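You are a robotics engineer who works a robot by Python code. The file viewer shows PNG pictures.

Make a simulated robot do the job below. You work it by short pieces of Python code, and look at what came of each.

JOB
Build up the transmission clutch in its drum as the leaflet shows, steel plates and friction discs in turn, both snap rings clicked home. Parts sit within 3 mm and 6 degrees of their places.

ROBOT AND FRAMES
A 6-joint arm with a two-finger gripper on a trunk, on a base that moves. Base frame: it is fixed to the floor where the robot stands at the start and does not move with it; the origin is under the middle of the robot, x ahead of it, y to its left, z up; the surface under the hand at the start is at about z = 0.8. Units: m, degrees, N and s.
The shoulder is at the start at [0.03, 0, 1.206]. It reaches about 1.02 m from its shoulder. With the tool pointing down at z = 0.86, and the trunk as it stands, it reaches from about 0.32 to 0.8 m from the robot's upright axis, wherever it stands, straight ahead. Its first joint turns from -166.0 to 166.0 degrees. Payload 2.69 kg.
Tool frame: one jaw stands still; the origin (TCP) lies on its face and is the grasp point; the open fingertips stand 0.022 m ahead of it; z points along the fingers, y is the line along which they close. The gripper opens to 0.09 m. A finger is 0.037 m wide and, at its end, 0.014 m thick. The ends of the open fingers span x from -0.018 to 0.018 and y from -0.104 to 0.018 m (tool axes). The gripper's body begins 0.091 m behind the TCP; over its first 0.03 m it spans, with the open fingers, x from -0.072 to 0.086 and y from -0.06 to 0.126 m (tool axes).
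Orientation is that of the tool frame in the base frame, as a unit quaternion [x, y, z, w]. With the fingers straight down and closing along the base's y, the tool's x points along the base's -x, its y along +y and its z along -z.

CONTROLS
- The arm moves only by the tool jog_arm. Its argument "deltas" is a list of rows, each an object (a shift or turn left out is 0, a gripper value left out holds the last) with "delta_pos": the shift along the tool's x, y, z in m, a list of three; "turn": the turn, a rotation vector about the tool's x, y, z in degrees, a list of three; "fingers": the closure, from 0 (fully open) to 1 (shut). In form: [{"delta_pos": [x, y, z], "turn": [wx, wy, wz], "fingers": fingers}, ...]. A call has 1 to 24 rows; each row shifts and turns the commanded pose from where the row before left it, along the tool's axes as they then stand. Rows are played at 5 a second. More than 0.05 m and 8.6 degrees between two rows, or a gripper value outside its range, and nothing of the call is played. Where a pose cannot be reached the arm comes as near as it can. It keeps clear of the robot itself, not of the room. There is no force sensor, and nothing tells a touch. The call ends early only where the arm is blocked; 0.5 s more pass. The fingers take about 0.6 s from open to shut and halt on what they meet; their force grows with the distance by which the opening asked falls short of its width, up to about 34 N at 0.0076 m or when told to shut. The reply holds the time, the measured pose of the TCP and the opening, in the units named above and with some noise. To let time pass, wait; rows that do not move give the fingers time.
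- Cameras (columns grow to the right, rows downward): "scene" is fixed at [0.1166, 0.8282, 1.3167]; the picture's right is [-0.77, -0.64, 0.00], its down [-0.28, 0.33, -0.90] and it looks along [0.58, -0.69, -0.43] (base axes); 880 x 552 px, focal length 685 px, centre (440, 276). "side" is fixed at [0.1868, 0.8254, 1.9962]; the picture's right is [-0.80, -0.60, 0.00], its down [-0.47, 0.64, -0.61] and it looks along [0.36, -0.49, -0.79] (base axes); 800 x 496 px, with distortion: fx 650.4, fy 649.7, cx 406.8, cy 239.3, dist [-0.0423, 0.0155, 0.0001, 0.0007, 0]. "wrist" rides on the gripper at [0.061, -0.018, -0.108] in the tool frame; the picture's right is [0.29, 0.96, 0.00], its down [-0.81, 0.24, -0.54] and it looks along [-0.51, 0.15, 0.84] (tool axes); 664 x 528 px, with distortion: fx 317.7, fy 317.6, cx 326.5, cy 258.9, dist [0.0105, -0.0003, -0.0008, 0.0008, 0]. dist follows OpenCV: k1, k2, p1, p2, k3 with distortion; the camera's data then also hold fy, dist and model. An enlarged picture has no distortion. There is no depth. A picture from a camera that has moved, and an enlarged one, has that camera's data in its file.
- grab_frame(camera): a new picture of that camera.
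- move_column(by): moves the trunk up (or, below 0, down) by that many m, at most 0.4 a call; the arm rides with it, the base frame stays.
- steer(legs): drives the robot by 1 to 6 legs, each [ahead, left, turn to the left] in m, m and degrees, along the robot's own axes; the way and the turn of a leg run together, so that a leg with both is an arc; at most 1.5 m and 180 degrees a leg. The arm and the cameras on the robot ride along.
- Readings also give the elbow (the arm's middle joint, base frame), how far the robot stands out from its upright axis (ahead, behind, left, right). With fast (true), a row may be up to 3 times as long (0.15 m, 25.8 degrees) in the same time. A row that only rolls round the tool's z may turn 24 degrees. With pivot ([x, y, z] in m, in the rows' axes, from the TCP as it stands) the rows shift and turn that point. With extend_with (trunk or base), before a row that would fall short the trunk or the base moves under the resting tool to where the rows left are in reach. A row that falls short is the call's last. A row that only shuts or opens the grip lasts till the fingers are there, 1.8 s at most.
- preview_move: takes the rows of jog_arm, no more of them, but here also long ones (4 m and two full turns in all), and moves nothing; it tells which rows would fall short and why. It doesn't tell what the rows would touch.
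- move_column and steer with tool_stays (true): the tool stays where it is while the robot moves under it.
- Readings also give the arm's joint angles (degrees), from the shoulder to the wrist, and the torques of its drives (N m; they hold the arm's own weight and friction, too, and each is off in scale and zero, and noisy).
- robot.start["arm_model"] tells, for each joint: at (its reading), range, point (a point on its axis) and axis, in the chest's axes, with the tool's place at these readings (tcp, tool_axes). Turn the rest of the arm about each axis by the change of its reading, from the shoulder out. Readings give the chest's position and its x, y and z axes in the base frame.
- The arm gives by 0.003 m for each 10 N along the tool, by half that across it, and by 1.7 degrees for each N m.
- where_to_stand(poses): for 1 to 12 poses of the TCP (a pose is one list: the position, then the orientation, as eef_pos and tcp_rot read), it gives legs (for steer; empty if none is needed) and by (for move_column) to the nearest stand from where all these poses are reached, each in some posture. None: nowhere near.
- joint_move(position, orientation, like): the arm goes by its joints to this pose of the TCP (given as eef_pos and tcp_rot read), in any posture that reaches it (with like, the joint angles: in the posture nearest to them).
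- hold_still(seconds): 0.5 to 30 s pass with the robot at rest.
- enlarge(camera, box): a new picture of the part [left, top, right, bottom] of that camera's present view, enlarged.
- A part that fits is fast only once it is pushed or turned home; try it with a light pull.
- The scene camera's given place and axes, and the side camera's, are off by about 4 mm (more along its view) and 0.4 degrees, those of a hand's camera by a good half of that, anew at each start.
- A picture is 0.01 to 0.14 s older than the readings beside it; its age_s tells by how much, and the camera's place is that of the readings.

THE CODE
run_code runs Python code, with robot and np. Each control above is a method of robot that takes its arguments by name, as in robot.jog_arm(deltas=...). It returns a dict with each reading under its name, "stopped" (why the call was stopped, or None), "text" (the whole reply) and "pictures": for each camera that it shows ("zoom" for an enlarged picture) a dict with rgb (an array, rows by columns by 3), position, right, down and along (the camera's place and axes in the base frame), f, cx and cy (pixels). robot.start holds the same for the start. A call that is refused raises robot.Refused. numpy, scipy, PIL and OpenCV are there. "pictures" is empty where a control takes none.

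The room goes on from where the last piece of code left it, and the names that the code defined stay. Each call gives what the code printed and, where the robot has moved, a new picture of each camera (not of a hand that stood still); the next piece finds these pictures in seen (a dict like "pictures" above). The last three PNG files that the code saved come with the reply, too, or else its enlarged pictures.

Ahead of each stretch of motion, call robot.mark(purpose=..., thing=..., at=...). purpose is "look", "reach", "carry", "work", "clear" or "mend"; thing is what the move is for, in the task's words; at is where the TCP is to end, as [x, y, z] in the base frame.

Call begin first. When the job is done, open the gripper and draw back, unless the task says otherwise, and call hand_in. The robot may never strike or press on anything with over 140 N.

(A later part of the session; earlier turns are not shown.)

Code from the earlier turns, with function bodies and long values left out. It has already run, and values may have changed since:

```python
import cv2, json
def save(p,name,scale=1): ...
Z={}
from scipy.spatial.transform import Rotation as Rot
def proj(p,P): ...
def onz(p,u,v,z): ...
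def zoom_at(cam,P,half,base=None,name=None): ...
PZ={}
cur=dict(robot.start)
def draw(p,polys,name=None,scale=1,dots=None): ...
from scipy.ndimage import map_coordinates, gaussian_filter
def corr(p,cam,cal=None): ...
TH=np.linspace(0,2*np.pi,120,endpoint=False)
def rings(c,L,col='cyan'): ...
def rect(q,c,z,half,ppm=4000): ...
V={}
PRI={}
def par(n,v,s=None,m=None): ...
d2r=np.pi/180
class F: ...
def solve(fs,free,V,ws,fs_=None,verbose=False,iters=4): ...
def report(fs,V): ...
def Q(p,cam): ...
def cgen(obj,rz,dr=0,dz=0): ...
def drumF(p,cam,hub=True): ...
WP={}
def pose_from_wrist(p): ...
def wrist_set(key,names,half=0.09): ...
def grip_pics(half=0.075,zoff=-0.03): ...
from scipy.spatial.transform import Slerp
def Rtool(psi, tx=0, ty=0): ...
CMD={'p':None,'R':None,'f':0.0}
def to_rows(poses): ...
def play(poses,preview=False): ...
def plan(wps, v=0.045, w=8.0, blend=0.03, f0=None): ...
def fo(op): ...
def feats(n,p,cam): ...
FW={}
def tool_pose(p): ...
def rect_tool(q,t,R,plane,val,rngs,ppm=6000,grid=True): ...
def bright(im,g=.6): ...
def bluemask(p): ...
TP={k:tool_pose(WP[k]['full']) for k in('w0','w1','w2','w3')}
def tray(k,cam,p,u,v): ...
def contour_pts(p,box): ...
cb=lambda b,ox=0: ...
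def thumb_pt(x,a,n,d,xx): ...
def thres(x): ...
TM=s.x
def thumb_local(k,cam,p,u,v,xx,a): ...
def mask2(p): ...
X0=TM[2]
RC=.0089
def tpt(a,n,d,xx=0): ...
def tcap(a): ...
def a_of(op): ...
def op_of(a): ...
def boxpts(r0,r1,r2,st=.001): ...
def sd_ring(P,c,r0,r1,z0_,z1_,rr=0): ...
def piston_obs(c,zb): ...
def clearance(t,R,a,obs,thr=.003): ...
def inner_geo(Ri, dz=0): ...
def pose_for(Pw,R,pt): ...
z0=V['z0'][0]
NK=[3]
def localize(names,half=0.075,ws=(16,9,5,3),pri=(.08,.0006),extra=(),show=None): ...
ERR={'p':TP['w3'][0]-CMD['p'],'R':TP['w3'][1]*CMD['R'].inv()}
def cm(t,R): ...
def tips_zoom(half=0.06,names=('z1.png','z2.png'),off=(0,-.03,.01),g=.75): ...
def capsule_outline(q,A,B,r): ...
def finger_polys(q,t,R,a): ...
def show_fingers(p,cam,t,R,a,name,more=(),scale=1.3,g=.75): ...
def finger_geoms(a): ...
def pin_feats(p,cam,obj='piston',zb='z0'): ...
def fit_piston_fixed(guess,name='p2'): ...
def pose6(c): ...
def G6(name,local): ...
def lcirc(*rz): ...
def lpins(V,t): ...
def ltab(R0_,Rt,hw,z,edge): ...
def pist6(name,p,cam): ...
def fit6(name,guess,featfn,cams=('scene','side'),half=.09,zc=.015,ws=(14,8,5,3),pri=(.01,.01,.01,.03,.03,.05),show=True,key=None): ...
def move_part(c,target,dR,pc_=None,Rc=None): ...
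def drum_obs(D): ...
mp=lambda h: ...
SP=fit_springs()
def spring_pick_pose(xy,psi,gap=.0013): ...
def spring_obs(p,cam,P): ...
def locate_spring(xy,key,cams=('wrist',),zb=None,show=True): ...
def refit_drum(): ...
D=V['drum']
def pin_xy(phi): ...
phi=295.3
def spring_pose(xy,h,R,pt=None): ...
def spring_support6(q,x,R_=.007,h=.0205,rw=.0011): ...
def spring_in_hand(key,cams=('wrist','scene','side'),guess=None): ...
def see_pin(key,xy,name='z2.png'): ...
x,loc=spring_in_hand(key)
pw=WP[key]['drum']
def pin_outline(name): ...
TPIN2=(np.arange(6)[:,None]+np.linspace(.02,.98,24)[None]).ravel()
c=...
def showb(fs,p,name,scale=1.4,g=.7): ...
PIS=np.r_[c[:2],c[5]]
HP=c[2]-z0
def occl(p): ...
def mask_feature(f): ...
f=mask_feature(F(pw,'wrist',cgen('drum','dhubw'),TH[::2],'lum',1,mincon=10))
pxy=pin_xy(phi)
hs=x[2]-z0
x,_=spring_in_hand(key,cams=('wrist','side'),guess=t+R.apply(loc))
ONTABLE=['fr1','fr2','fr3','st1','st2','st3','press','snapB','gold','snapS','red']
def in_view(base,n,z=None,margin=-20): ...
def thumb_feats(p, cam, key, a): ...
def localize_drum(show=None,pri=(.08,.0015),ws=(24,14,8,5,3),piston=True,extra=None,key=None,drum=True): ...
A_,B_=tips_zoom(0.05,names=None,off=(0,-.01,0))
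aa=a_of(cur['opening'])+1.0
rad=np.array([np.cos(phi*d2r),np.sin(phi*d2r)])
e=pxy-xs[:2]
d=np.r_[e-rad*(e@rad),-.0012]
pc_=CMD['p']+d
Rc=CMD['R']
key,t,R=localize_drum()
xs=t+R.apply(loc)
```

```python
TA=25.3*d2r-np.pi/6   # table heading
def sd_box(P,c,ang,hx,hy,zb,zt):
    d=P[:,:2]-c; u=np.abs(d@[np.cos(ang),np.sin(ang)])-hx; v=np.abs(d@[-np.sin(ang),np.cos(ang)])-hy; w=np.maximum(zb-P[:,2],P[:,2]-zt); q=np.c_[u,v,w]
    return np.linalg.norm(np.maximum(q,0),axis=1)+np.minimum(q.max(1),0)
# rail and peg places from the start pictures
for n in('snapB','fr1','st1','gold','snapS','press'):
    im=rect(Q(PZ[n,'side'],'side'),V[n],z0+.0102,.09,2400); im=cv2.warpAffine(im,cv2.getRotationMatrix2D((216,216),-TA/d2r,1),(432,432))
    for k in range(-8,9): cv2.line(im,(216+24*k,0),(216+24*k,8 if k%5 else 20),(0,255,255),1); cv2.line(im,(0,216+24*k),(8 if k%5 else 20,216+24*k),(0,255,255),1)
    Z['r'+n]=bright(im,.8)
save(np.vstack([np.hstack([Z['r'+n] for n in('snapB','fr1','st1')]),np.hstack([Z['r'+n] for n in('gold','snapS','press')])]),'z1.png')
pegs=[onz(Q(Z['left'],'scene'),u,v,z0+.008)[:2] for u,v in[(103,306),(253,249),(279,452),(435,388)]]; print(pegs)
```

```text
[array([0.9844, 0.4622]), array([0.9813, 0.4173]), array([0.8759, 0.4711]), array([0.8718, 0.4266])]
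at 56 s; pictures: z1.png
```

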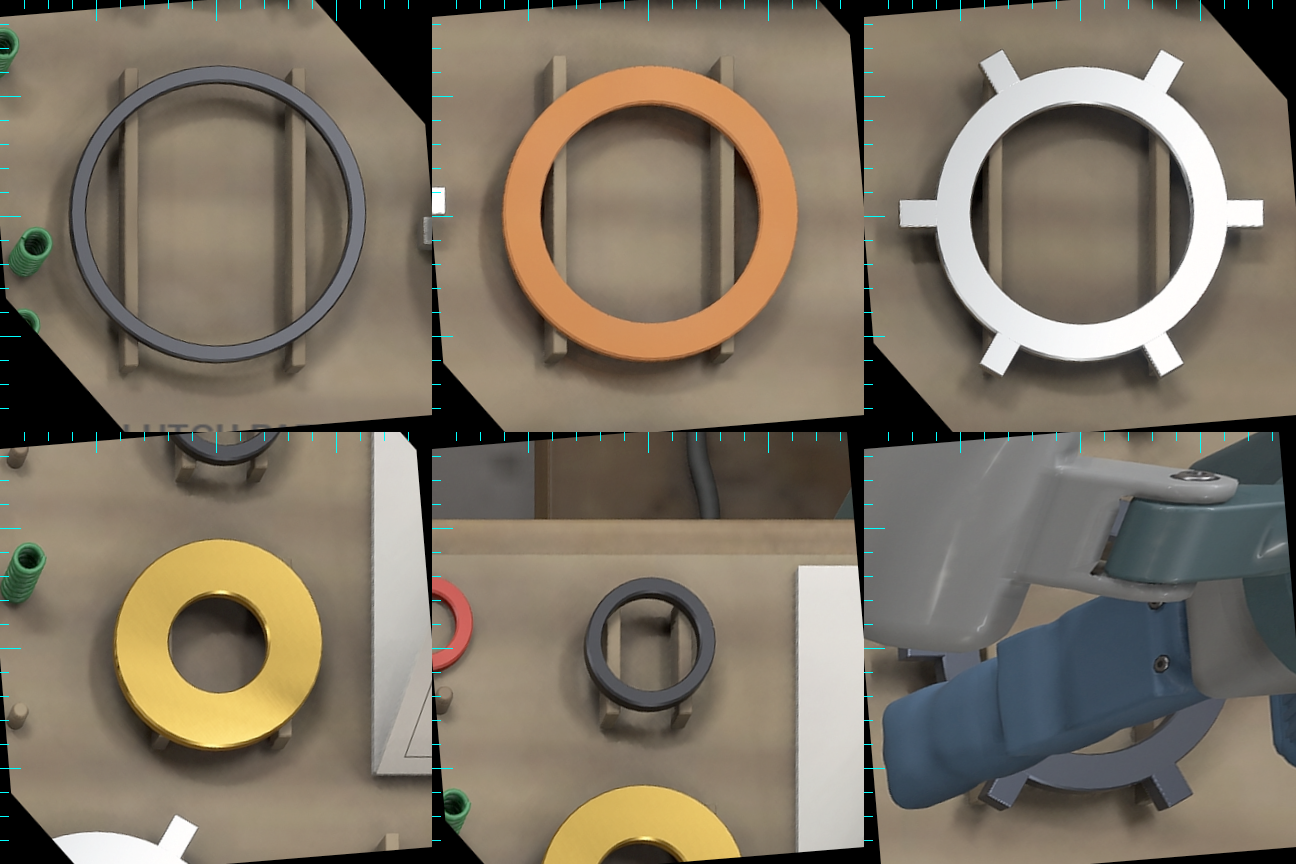

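```python
def finger_geoms(a,vis=True):
    g={}
    g['fpad']=(boxpts((-.0184,.0184),(.0014,.0125),(-.046,.0203))+[X0,0,0],0)
    g['fbody']=(boxpts((-.0184,.0184),(.003,.0195),(-.03,.014),.002)+[X0,0,0],0)
    g['fup']=(boxpts((-.0184,.0184),(.003,.024),(-.09,-.03),.003)+[X0,0,0],0)
    c_,s_=np.cos(a*d2r),np.sin(a*d2r); tl=lambda B:np.c_[X0+B[:,0],TM[0]+B[:,1]*c_-B[:,2]*s_,TM[1]+B[:,1]*s_+B[:,2]*c_]
    g['tpad']=(tl(boxpts((-.0136,.0136),(-.004,.006),(.057,.096))),0)
    g['ttip']=(tpt(a,.0012,.0948)+np.linspace(-.0136,.0136,11)[:,None]*[1,0,0],.0057)
    g['tbody']=(tl(boxpts((-.014,.014),(-.0182,.001),(0.0,.093),.002)),0)
    if vis: g['tcap']=(tcap(a)+np.linspace(-.0136,.0136,11)[:,None]*[1,0,0],RC)
    return g
def a_of(op): return float(np.interp(op,[0,.0128,.028,.0598,.0903],[-24.8,-16.7,-7.2,13,32.94]))
RINGDIM={'fr':(.0457,.0617,.003),'st':(.046,.0765,.003),'pr':(.046,.0765,.006),'snapB':(.0556,.0615,.004),'gold':(.0205,.0437,.0037),'snapS':(.0207,.027,.0045),'red':(.013,.02,.0037)}
def table_obs(skip=(),springs=()):
    o={}; ey=np.array([-np.sin(TA),np.cos(TA)])
    for n in ONTABLE:
        ri,ro,h=RINGDIM.get(n) or RINGDIM[n[:2]]; zb=z0+(0 if n=='red' else .0102); c_=V[n][:2].copy()
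        if n not in skip: o[n]=lambda P,c_=c_,ri=ri,ro=ro,h=h,zb=zb:sd_ring(P,c_,ri,ro,zb,zb+h)
        if n!='red':
            w,l={'gold':(.025,.038),'snapS':(.015,.024)}.get(n,(.035,.063))
            o[n+'rail']=lambda P,c_=c_,w=w,l=l:np.minimum(*[sd_box(P,c_+s*w*ey,TA,l,.0027,z0,z0+.0102) for s in(1,-1)])
    for n in springs: o[n]=lambda P,c_=SP[n]:sd_ring(P,c_,0,.007,z0,z0+.0207)
    o['pegs']=lambda P:np.min([sd_ring(P,c_,0,.004,z0,z0+.0085) for c_ in pegs],0)
    return o
SPT=np.array([-.0006,-.0056,.0241])
for n,rest in(('sp3',['sp1','sp2']),('sp1',['sp2']),('sp2',[]),('sp4',['sp5']),('sp5',[]),('sp5',['sp4'])):
    obs={k:v for k,v in table_obs(springs=rest).items() if k[:2] not in('fr','pr') and k[:3] not in('st2','st3')}; out=[]
    for psi in range(0,360,10):
        tt,Rr=spring_pick_pose(SP[n],psi); cl=clearance(tt,Rr,a_of(.023),obs,.02); out.append((psi,min(cl.values()) if cl else 20))
    print(n,rest,' '.join('%d:%.0f'%o for o in out))
```

```text
sp3 ['sp1', 'sp2'] 0:18 10:14 20:11 30:9 40:10 50:11 60:9 70:8 80:10 90:12 100:11 110:10 120:11 130:12 140:11 150:9 160:10 170:13 180:17 190:19 200:19 210:20 220:20 230:20 240:20 250:20 260:20 270:20 280:20 290:20 300:20 310:20 320:20 330:20 340:20 350:20
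sp1 ['sp2'] 0:-0 10:-2 20:-5 30:-1 40:3 50:6 60:3 70:0 80:-1 90:-1 100:-1 110:0 120:-3 130:-8 140:-10 150:-9 160:-8 170:-7 180:-8 190:-10 200:-11 210:-8 220:-3 230:2 240:4 250:2 260:1 270:2 280:4 290:2 300:-2 310:-6 320:-3 330:-1 340:0 350:0
sp2 [] 0:-0 10:0 20:-3 30:-4 40:-4 50:-4 60:-4 70:-4 80:-4 90:-4 100:-4 110:-4 120:-4 130:-4 140:-4 150:-4 160:-4 170:-4 180:-2 190:-2 200:-2 210:-2 220:-2 230:-2 240:-2 250:-2 260:-2 270:-2 280:-2 290:-2 300:-2 310:-2 320:-2 330:-2 340:-2 350:-2
sp4 ['sp5'] 0:13 10:12 20:12 30:9 40:5 50:2 60:-1 70:-4 80:-3 90:-3 100:-4 110:-3 120:0 130:2 140:6 150:10 160:8 170:9 180:10 190:8 200:8 210:10 220:6 230:5 240:7 250:10 260:11 270:11 280:10 290:8 300:6 310:8 320:12 330:13 340:12 350:13
sp5 [] 0:14 10:11 20:8 30:3 40:1 50:1 60:2 70:2 80:1 90:1 100:2 110:7 120:9 130:13 140:15 150:10 160:9 170:10 180:10 190:9 200:8 210:10 220:11 230:14 240:16 250:16 260:13 270:11 280:11 290:12 300:15 310:17 320:16 330:13 340:12 350:14
sp5 ['sp4'] 0:14 10:11 20:8 30:3 40:1 50:1 60:2 70:2 80:1 90:1 100:2 110:7 120:6 130:8 140:12 150:10 160:9 170:10 180:10 190:9 200:8 210:9 220:5 230:2 240:-1 250:-4 260:-3 270:-3 280:-4 290:-3 300:0 310:2 320:6 330:11 340:12 350:14
at 56 s; pictures: none, as the robot has not moved
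```

```python
ERR0={'p':np.array([.0006,.0014,.0005]),'R':Rot.from_rotvec(np.array([-.1,.15,-.1])*d2r)}
def reset_err(): ERR['p']=ERR0['p'].copy(); ERR['R']=ERR0['R']
def tipz(p,R): return (p+R.apply([0,.007,.0203]))[2]-z0
def via_R(Ra,Rb,f): return Slerp([0,1],Rot.concatenate([Ra,Rb]))(f)
def exit_drum(h=.096):
    p=CMD['p'].copy(); dz=h-tipz(p,CMD['R']); return [(p+[0,0,.008],CMD['R'],None,.01),(p+[0,0,dz],CMD['R'],None,.035)]
def go_spring(n,psi,off=(0,0,0),hov=.022,first=None):
    reset_err(); tg,Rg=spring_pick_pose(SP[n],psi); ph,Rh=cm(tg+[0,0,hov]+Rg.apply(off),Rg)
    robot.mark(purpose='reach',thing='spring',at=[float(v) for v in tg])
    w=exit_drum() if first is None else first; a=w[-1][0] if w else CMD['p']; Ra=CMD['R']; dirv=(ph-a)*[1,1,0]; dirv/=np.linalg.norm(dirv)
    w+=[(a+.06*dirv+[0,0,.006],via_R(Ra,Rh,.2),fo(.024)),(ph-.02*dirv+[0,0,.035],Rh,None),(ph+[0,0,.012],Rh,None,.025),(ph,Rh,None,.012)]
    pl=plan(w); out=play(pl,True)
    if 'every row' in out: return play(pl)
def look_spring(n):
    key,t,R=localize_drum(drum=False); xy=locate_spring(SP[n],key); print('vs map',(xy-SP[n])*1000); return key,xy
def check_springs(phis):
    p=zoom_at('side',np.r_[D[:2],z0+.04],.08); p2=zoom_at('scene',np.r_[D[:2],z0+.045],.08)
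    for pp_,cam,name in((p,'side','z1.png'),(p2,'scene','z2.png')):
        q=dict(Q(pp_,cam)); q['rgb']=bright(pp_['rgb'],.75); draw(q,[r_ for ph_ in phis for r_ in rings(pin_xy(ph_),[(.007,z0+HP+.0295)])],name,1.3)
r=go_spring('sp3',160)
key,xy=look_spring('sp3'); check_springs([295.3])
```

```text
16 rows: every row is in reach
t=60.0 stop None [0.6649, 0.5035, 0.8597] [-0.575, 0.818, 0.0, -0.001] open 0.0235 base [0.1506, 0.1244, -0.0] chest [0.155, 0.124, 1.0858]
   err mm [-0.6 -0.7 -0.4] deg [-0.17  0.24  0.11] q [-38.3, 46.3, 0.0, 88.8, -0.1, 44.8, -31.7] tau [2.05, -29.93, -0.09, -7.09, 0.03, -0.1, -0.11]
w19 corr [0. 0. 0.] [0. 0. 0.] []
   tool [0.6669 0.5051 0.86  ] minus cmd mm [ 1.4  0.9 -0.1] deg [-0.2   0.19  0.02]
spring ('wrist',) [0.6731 0.5048 0.007  0.0205] rms mm 0.07
vs map [0.3461 0.9984]
at 60 s; pictures: scene, wrist, side, z3.png, z1.png, z2.png
```

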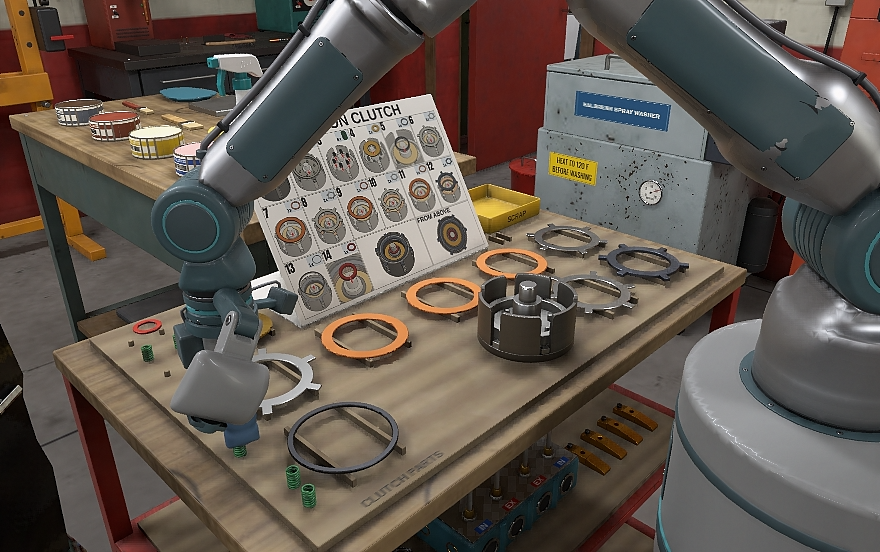

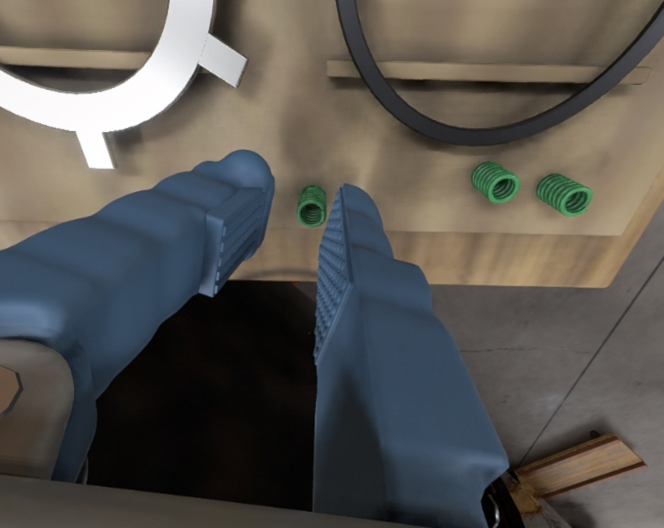

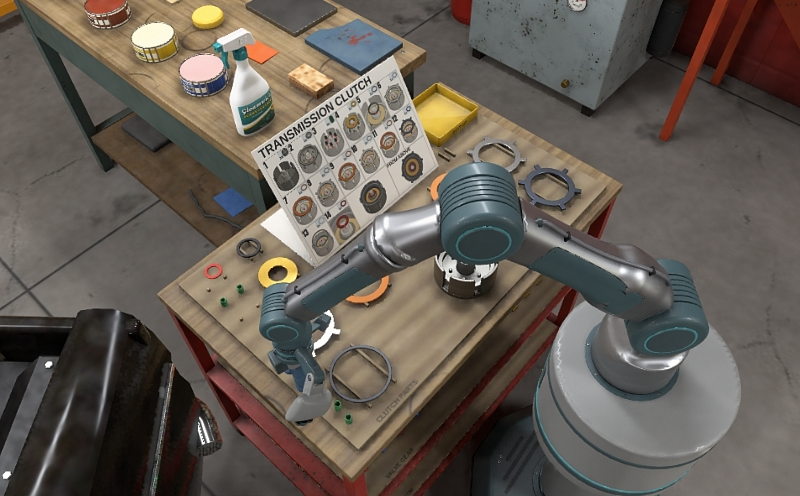

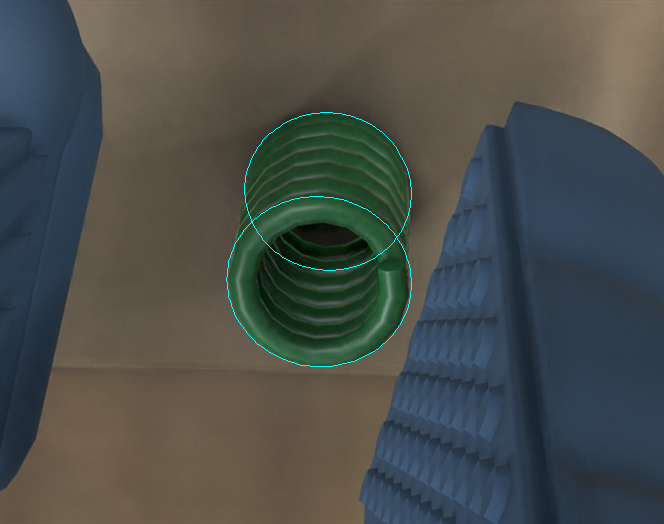

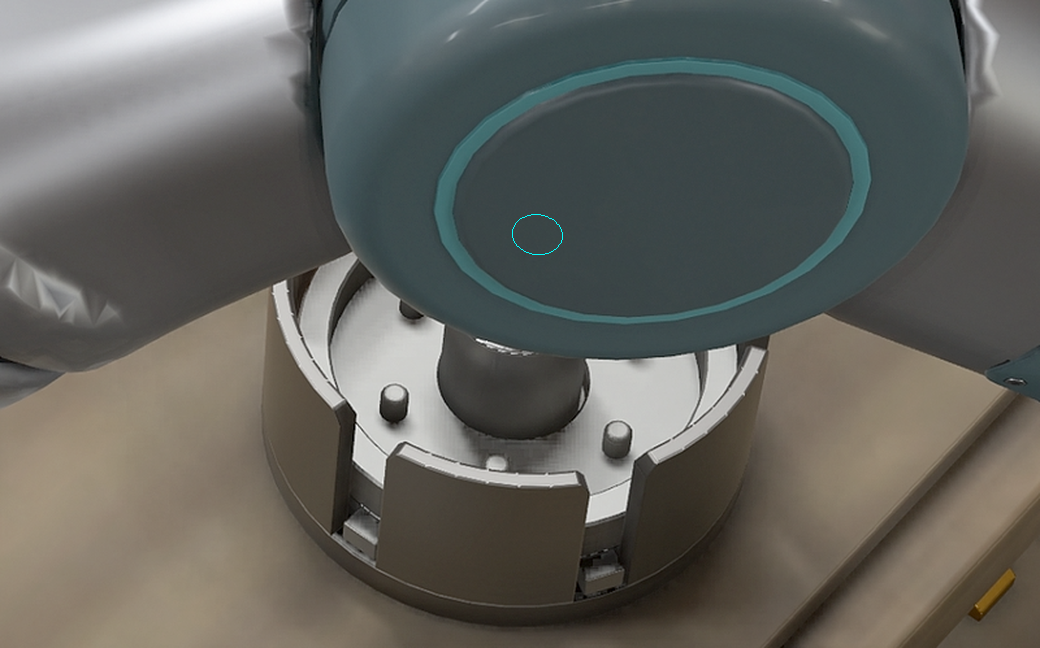

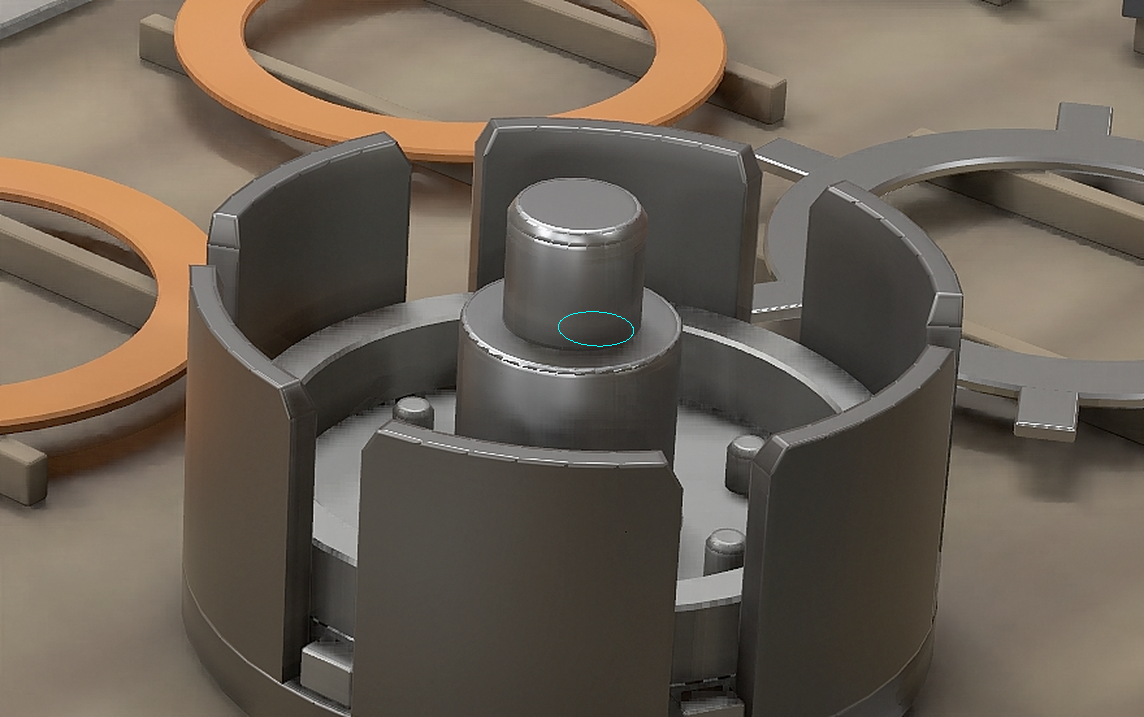

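```python
def in_view(base,n,margin=-110):
    P=np.r_[V[n][:2],z0+.012]; c_=(P-base['position'])@base['along']
    if c_<.06: return False
    u,v=proj(base,P)[0]; return margin<u<664-margin and margin<v<440 and np.linalg.norm(P-base['position'])<.36 and not(u>320 and u<470 and v>300)
def relocalize(key,**kw):
    W=WP[key]; V[key][:]=0; fs=[]; PRI[key]=(np.zeros(6),np.array([.08*d2r]*3+[.0015]*3))
    for n in ONTABLE:
        if in_view(W['full'],n):
            W[n]=zoom_at('wrist',np.r_[V[n][:2],z0+.012],.1,base=W['full']); W[n]['pk']=key; fs+=[mask_feature(f) for f in feats(n,W[n],'wrist')]
    solve(fs,[key],V,(20,12,6,3)); print(key,'corr',(V[key][:3]/d2r).round(2),(V[key][3:]*1000).round(2),[(f.tag,int(f.ok.sum()),round(float(np.median(np.abs(f.res(V)))),1)) for f in fs if f.ok.sum()>5])
    t,R=tool_pose(W['full']); TP[key]=(t,R); ERR['p']=t-CMD['p']; ERR['R']=R*CMD['R'].inv(); print('minus cmd',ERR['p']*1000); return t,R
def pick_spring(xy,psi,side=None,gap=.0009):
    tg,Rg=spring_pick_pose(xy,psi,gap); p1,R1=cm(tg,Rg); s=np.zeros(3) if side is None else Rg.apply(side); print('corr mm',((p1+s-CMD['p'])*1000).round(1))
    rows=[(p1+s+[0,0,.016],R1,None),(p1+s+[0,0,.006],R1,None),(p1+s+[0,0,.001],R1,None)]+([(p1+.4*s,R1,None)] if side is not None else [])+[(p1,R1,None),(p1,R1,fo(.009))]
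    r=play(rows); return r['opening']>.0113
def carry_spring(phi,beta=2,wps=None):
    Rg=Rtool(phi+beta-90); reset_err(); pxy=pin_xy(phi); rad=np.array([np.cos(phi*d2r),np.sin(phi*d2r),0])
    ph,Rh=cm(spring_pose(pxy,.068,Rg)+.0005*rad,Rg); p1=CMD['p'].copy(); Ra=CMD['R']; dirv=(ph-p1)*[1,1,0]; dirv/=np.linalg.norm(dirv)
    robot.mark(purpose='carry',thing='spring',at=[float(v) for v in spring_pose(pxy,.0335,Rg)])
    w=wps or [(p1+[0,0,.008],Ra,None,.01),(p1+[0,0,.034],Ra,None,.03),(p1+.07*dirv+[0,0,.085],via_R(Ra,Rh,.25),None)]
    w=w+[(ph-.035*dirv+[0,0,.032],Rh,None),(ph+[0,0,.02],Rh,None,.025),(ph,Rh,None,.014)]
    pl=plan(w); out=play(pl,True)
    if 'every row' in out: return play(pl)
t,R=relocalize(key); xy=locate_spring(SP['sp3'],key,show=False); print('vs map',(xy-SP['sp3'])*1000)
if pick_spring(xy,160):
    phi=235.3; r=carry_spring(phi)
    key,t,R=localize_drum(show='z2.png'); x,loc=spring_in_hand(key); pxy=pin_xy(phi); print('spring-pin mm',(x[:2]-pxy)*1000)
```

```text
w19 corr [-0.01 -0.01  0.01] [ 0.63 -0.71 -0.39] [('st1o', 30, 0.0), ('st1i', 34, 0.0), ('st1t0', 8, 0.4), ('st1t1', 8, 0.2), ('st1t2', 8, 0.4), ('snapBo', 48, 0.3), ('snapBi', 51, 0.2)]
minus cmd [ 0.7511  0.1235 -0.1715]
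spring ('wrist',) [0.6724 0.504  0.007  0.0205] rms mm 0.07
vs map [-0.3535  0.1886]
corr mm [ -0.1   1.3 -21.3]
t=62.0 stop None [0.6633, 0.504, 0.8367] [-0.574, 0.819, -0.002, 0.001] open 0.0128 base [0.1506, 0.1243, -0.0] chest [0.155, 0.124, 1.0857]
   err mm [-2.1 -1.5 -2.1] deg [-0.33 -0.03  0.07] q [-38.4, 48.2, 0.0, 89.2, -0.1, 42.2, -31.6] tau [1.68, -30.11, -0.4, -6.99, -0.02, -0.06, -0.09]
16 rows: every row is in reach
t=66.4 stop None [0.543, 0.061, 0.9066] [-0.482, 0.876, -0.001, 0.0] open 0.0128 base [0.1506, 0.1243, -0.0] chest [0.1532, 0.1213, 1.0855]
   err mm [-0.9  0.1  0.5] deg [-0.2   0.09  0.24] q [9.5, 17.2, 0.0, 135.7, -0.4, 26.8, -66.7] tau [1.26, -15.96, -0.13, -5.54, -0.08, 0.05, -0.02]
w20 corr [0.01 0.   0.03] [-0.96  1.17 -0.23] [('fr2o', 25, 0.3), ('fr2i', 41, 0.6), ('rimo', 33, 0.7), ('rimi', 35, 0.5), ('hub', 39, 0.8), ('pwi', 39, 0.4), ('pin', 21, 0.8)]
   tool [0.5449 0.0625 0.9073] minus cmd mm [1.1 1.6 1.2] deg [-0.3   0.01  0.15]
none scene
none side
spring bottom [0.551  0.0605 0.8868] h 72.3 in tool [-1.6 -6.1 20.5] tilt [ 0.  -1.5] in tool [ 1.2 -0.8  0. ] ['wrist']
spring-pin mm [1.1914 0.333 ]
at 66 s; pictures: scene, wrist, side, z2.png, z1.png
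```

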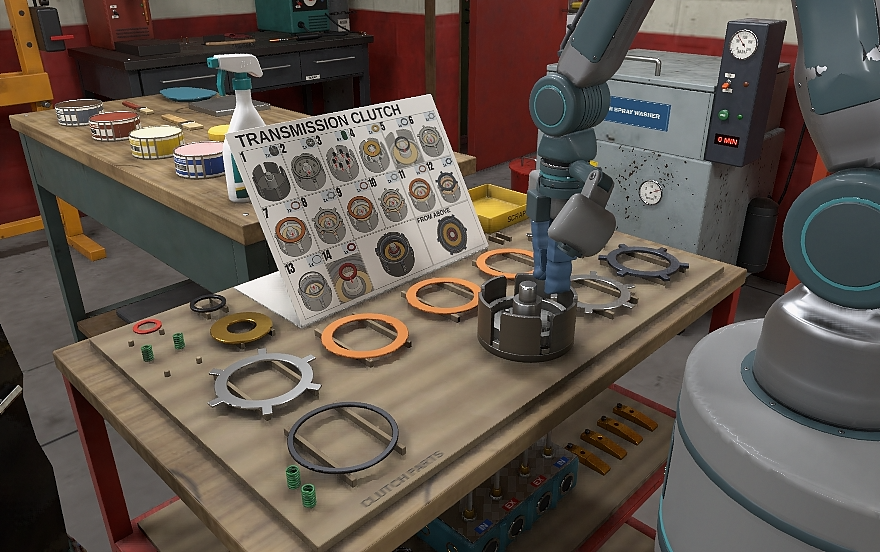

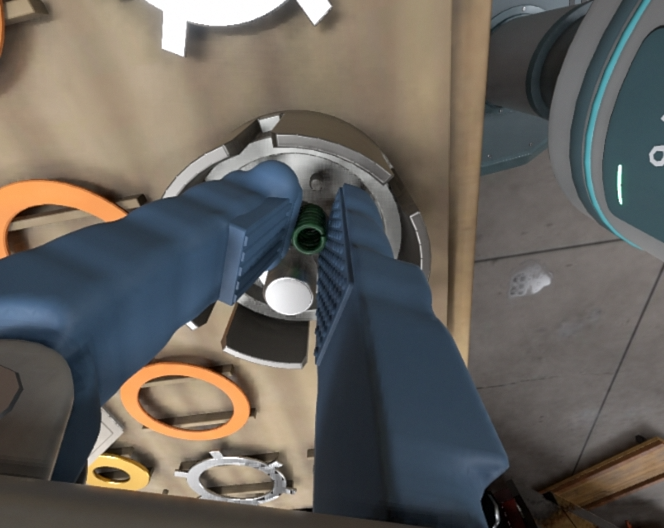

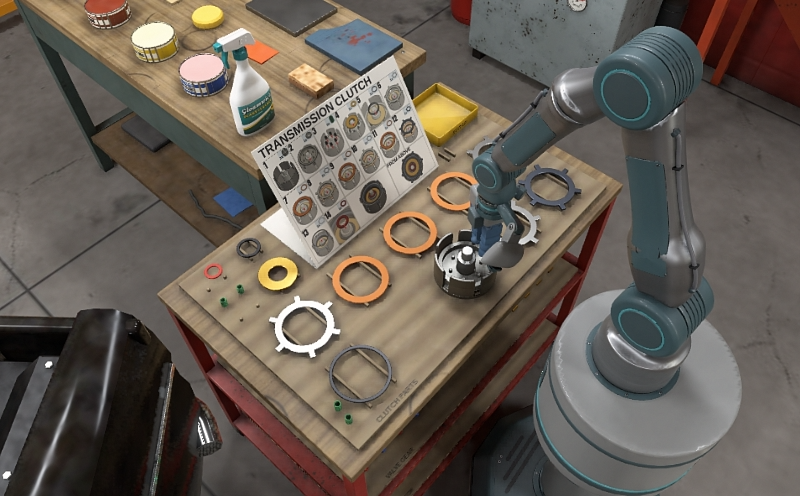

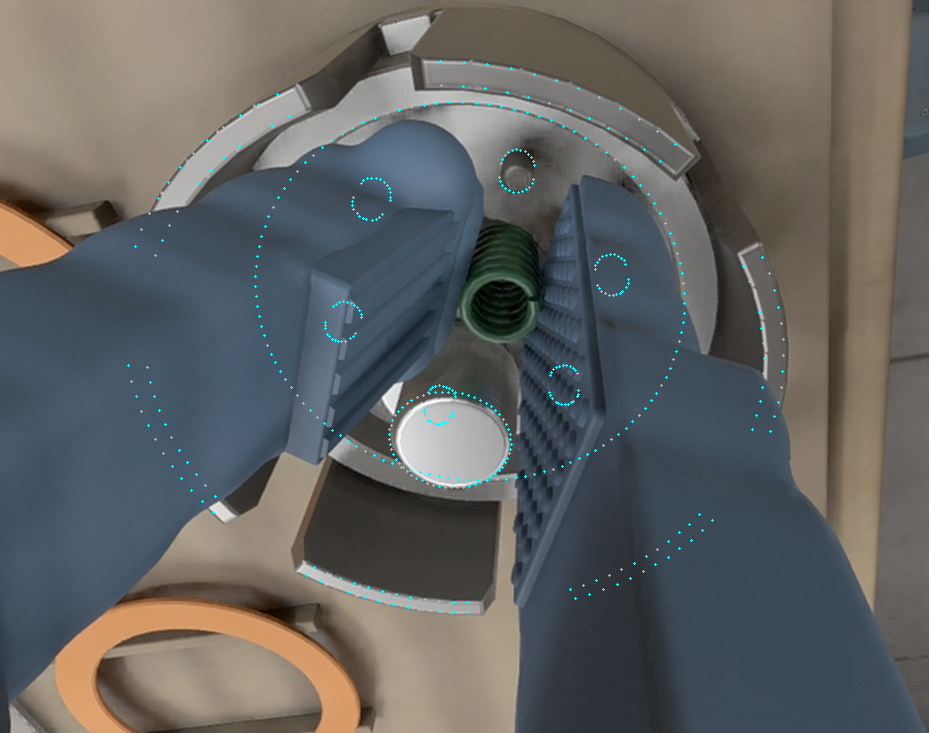

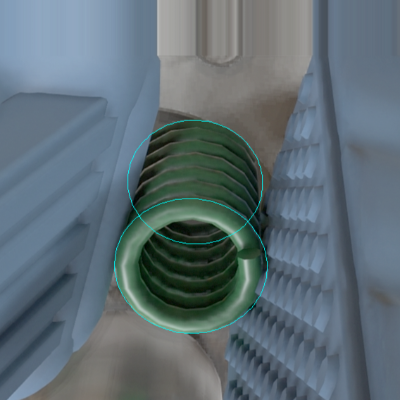

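```python
PLACED=[295.3]
def in_drum_obs():
    o=drum_obs(D); o['pwall']=lambda P:sd_ring(P,PIS,.0525,.0615,z0+HP,z0+HP+.025)
    for ph_ in PLACED: o['s%d'%ph_]=lambda P,c_=pin_xy(ph_):sd_ring(P,c_,0,.007,z0+HP,z0+HP+.0307)
    return o
def sweep_clear(t,R,a,obs,hs=(0,.008,.016,.024,.032),vis=False):
    out={}
    for gn,(P,r) in finger_geoms(a,vis).items():
        for on,fn in obs.items():
            d=min(fn(t+[0,0,h]+R.apply(P)).min()-r for h in hs)
            if d<.003: out[gn+'-'+on]=round(float(d)*1000,1)
    return out
def spring_target(phi,beta,loc,tip=.0377):
    Rg=Rtool(phi+beta-90); pxy=pin_xy(phi); tg=pose_for([*pxy,0],Rg,loc); tg[2]=z0+tip+.0203; return tg,Rg
for b in(0,2,4,6):
    tg,Rg=spring_target(phi,b,loc); print(b,sweep_clear(tg,Rg,a_of(.0128),in_drum_obs()),'| open',sweep_clear(tg,Rg,a_of(.0162),in_drum_obs()))
```

```text
0 {'fpad-hub': 2.6, 'fpad-pwall': 0.6, 'fbody-wall': 1.0, 'tbody-wall': 0.7} | open {'fpad-hub': 2.6, 'fpad-pwall': 0.6, 'fbody-wall': 1.0, 'tbody-wall': -0.7}
2 {'fpad-pwall': 0.6, 'fbody-wall': 0.5, 'ttip-hub': 2.5, 'tbody-wall': 0.2} | open {'fpad-pwall': 0.6, 'fbody-wall': 0.5, 'tbody-wall': -1.5}
4 {'fpad-wall': 2.7, 'fpad-pwall': 0.6, 'fbody-wall': -0.0, 'ttip-hub': 2.0, 'tbody-wall': 0.5} | open {'fpad-wall': 2.7, 'fpad-pwall': 0.6, 'fbody-wall': -0.0, 'tbody-wall': -0.7}
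6 {'fpad-wall': 2.4, 'fpad-pwall': 0.6, 'fbody-wall': -0.5, 'ttip-hub': 1.5, 'tbody-wall': 1.3} | open {'fpad-wall': 2.4, 'fpad-pwall': 0.6, 'fbody-wall': -0.5, 'ttip-hub': 2.7, 'tbody-wall': 0.1}
at 66 s; pictures: none, as the robot has not moved
```

```python
def lower_spring(phi,beta,loc,bias=0.,tip=.0380,op=.0163,tol=.0011):
    rad=np.array([np.cos(phi*d2r),np.sin(phi*d2r),0]); pxy=pin_xy(phi)
    tg,Rg=spring_target(phi,beta,loc,tip); p1,R1=cm(tg+bias*rad,Rg); H=CMD['p'][2]-p1[2]
    r=play([(p1+[0,0,H-.001],R1,None),(p1+[0,0,H*.72],R1,None),(p1+[0,0,H*.4],R1,None),(p1+[0,0,H*.12],R1,None),(p1,R1,None)])
    for it in range(2):
        key,t,R=localize_drum(show='z2.png'); x,l2=spring_in_hand(key,cams=('wrist',),guess=t+R.apply(loc)); xs=t+R.apply(loc); e=pxy-xs[:2]
        print('pin-spring mm',e*1000,'radial %.1f'%(e@rad[:2]*1000),'refit',(pxy-x[:2])*1000,'h %.1f tip %.1f'%((xs[2]-z0)*1000,tipz(t,R)*1000))
        if np.linalg.norm(l2-loc)>.002: print('spring shifted in hand'); return False
        dz=tip-tipz(t,R)
        if np.linalg.norm(e)<tol and dz>-.0015: break
        if it==1 or np.linalg.norm(e)>.003 or dz<-.003: return False
        p1=CMD['p']+np.r_[e*.9,min(dz,0)]; r=play([(p1,CMD['R'],None),(p1,CMD['R'],None)])
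    robot.mark(purpose='clear',thing='spring',at=[float(v) for v in CMD['p']+[0,0,.06]])
    r=play([(CMD['p'],CMD['R'],fo(op))])
    w=robot.grab_frame(camera='wrist')['pictures']['wrist']; w['pk']=key; p=zoom_at('wrist',np.r_[pxy,z0+.035],.025,base=w); p['pk']=key; q=dict(Q(p,'wrist')); q['rgb']=bright(p['rgb'])
    draw(q,rings(pxy,[(.007,z0+HP+.011),(.007,z0+HP+.0295)]),'z1.png'); PLACED.append(phi); return True
print(lower_spring(phi,5,loc,bias=-.0007))
```

```text
t=67.7 stop None [0.5426, 0.0601, 0.8707] [-0.502, 0.865, 0.001, 0.0] open 0.0128 base [0.1506, 0.1243, -0.0] chest [0.1535, 0.1213, 1.0854]
   err mm [-0.4 -0.7 -0.9] deg [-0.2   0.07  0.11] q [9.8, 22.4, 0.0, 136.4, 0.1, 21.2, -70.1] tau [2.2, -18.49, 0.16, -4.18, 0.01, -0.04, -0.12]
w21 corr [ 0.01 -0.    0.01] [0.21 2.38 0.7 ] [('fr2o', 12, 0.4), ('fr2i', 11, 1.0), ('rimo', 39, 0.5), ('rimi', 26, 1.2), ('hub', 32, 1.0), ('pwi', 13, 0.5), ('pin', 8, 0.3)]
   tool [0.544  0.0616 0.8719] minus cmd mm [0.9 0.8 0.4] deg [-0.33  0.16  0.15]
spring bottom [0.5496 0.0599 0.8521] h 37.6 in tool [-1.4 -5.8 19.8] tilt [ 1.9 -0.5] in tool [-0.5 -1.9 -0. ] ['wrist']
pin-spring mm [-0.1875  0.2247] radial -0.1 refit [0.1948 0.2536] h 36.9 tip 37.1
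t=68.6 stop None [0.5427, 0.0605, 0.8708] [-0.502, 0.865, 0.001, 0.0] open 0.0159 base [0.1506, 0.1243, -0.0] chest [0.1533, 0.1213, 1.0854]
   err mm [-0.3 -0.3 -0.8] deg [-0.2   0.07  0.11] q [9.7, 22.4, 0.0, 136.4, 0.1, 21.3, -70.0] tau [2.13, -18.23, -0.12, -4.14, 0.0, 0.04, -0.13]
True
at 69 s; pictures: scene, wrist, side, z2.png, z1.png
```

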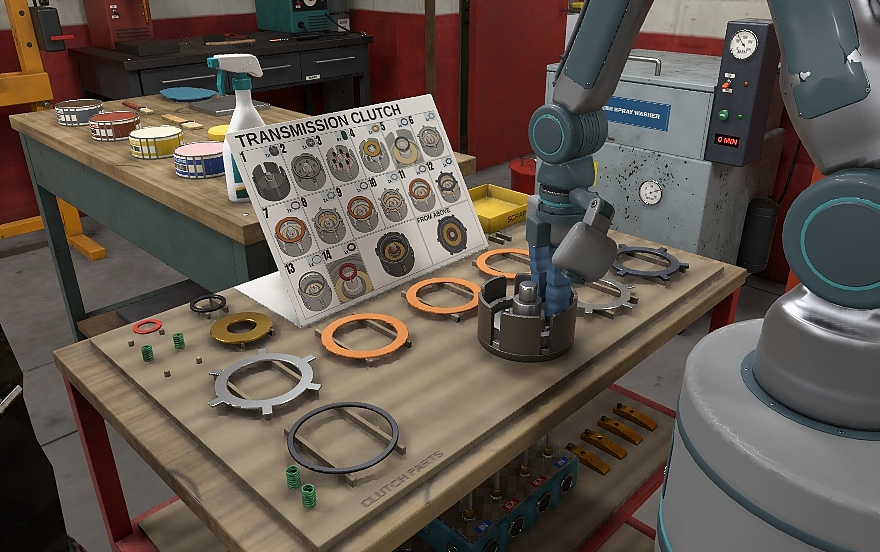

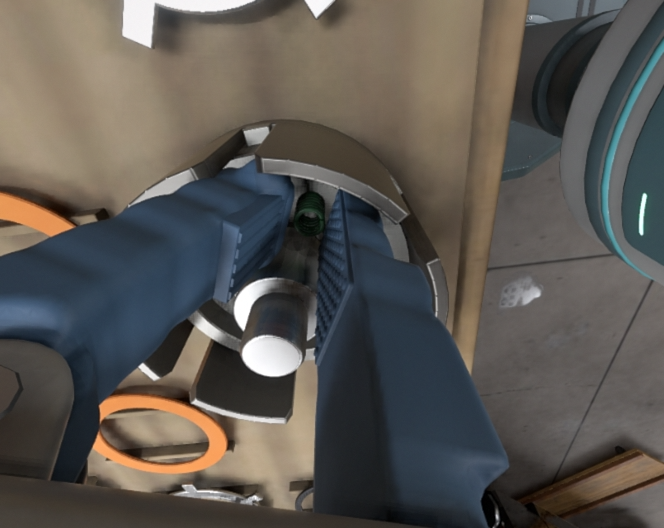

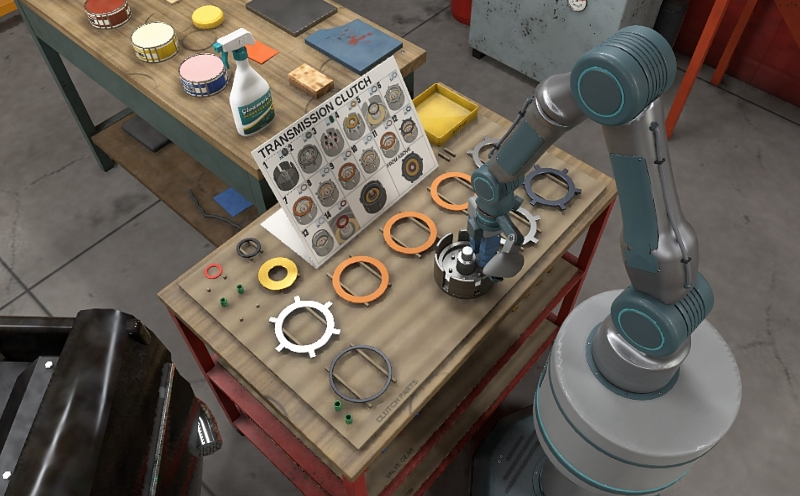

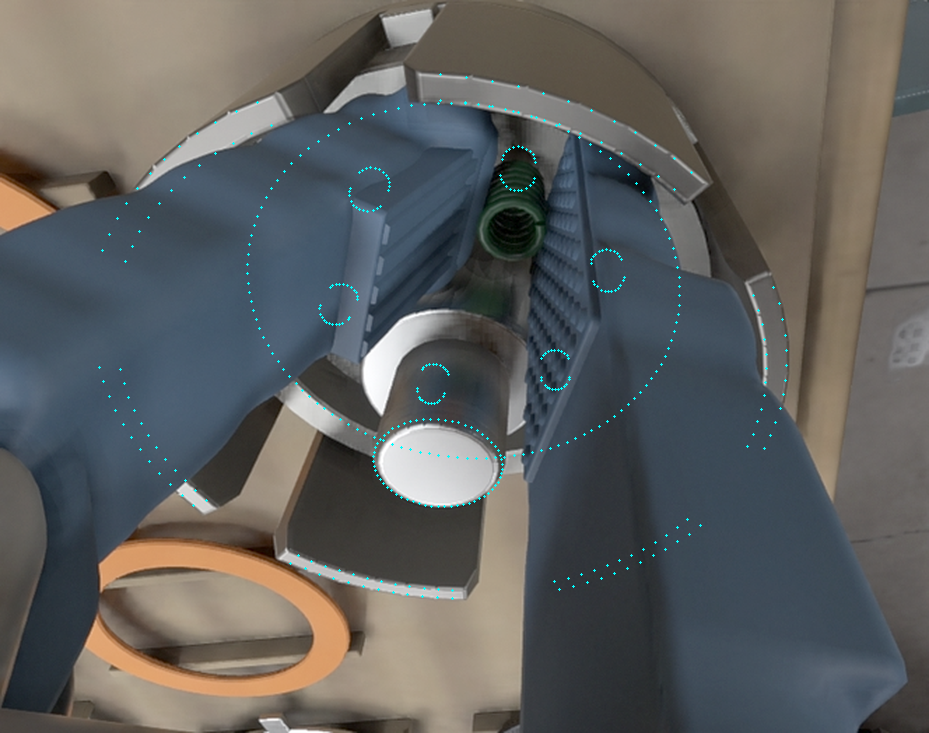

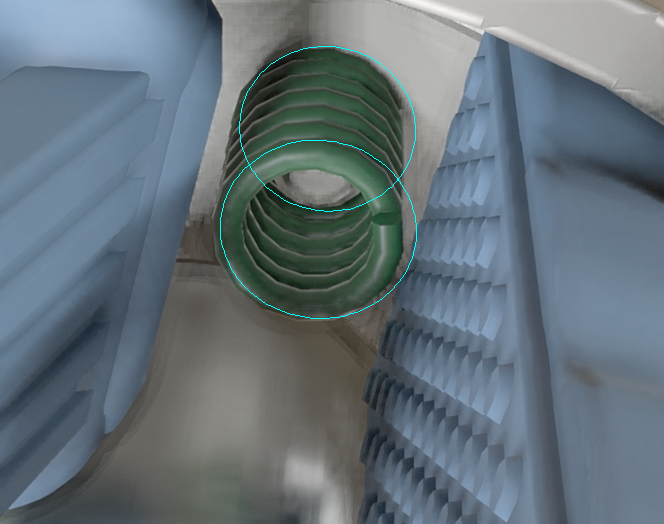

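```python
SPT=np.array([-.0003,-.0058,.0245])
def look_spring(n):
    NK[0]+=1; key='w%d'%NK[0]; wrist_set(key,[]); t,R=relocalize(key); xy=locate_spring(SP[n],key); print('vs map',(xy-SP[n])*1000); return key,xy
r=go_spring('sp1',50)
key,xy=look_spring('sp1'); check_springs(PLACED)
tg,Rg=spring_pick_pose(xy,50,.0009); print(clearance(tg,Rg,a_of(.024),table_obs(springs=['sp2']),.008))
```

```text
18 rows: every row is in reach
t=73.3 stop None [0.5595, 0.5085, 0.8595] [0.341, 0.94, -0.001, 0.002] open 0.0239 base [0.1506, 0.1244, -0.0] chest [0.1543, 0.1229, 1.0857]
   err mm [-0.2 -0.6 -1. ] deg [-0.29 -0.03  0.02] q [-45.8, 38.6, 0.0, 105.1, -0.4, 36.0, 86.1] tau [1.98, -26.52, -0.17, -6.48, -0.03, -0.17, -0.09]
w22 corr [-0.01  0.01 -0.  ] [-1.25 -0.92 -0.13] [('snapBo', 62, 0.2), ('snapBi', 61, 1.0)]
minus cmd [-0.1405 -0.9827 -1.0104]
spring ('wrist',) [0.5558 0.505  0.007  0.0205] rms mm 0.13
vs map [-0.2404  0.1498]
{'fpad-sp2': 5.9, 'fbody-sp2': 5.9, 'tbody-snapBrail': 5.6, 'tcap-snapB': 6.4}
at 73 s; pictures: scene, wrist, side, z3.png, z1.png, z2.png
```

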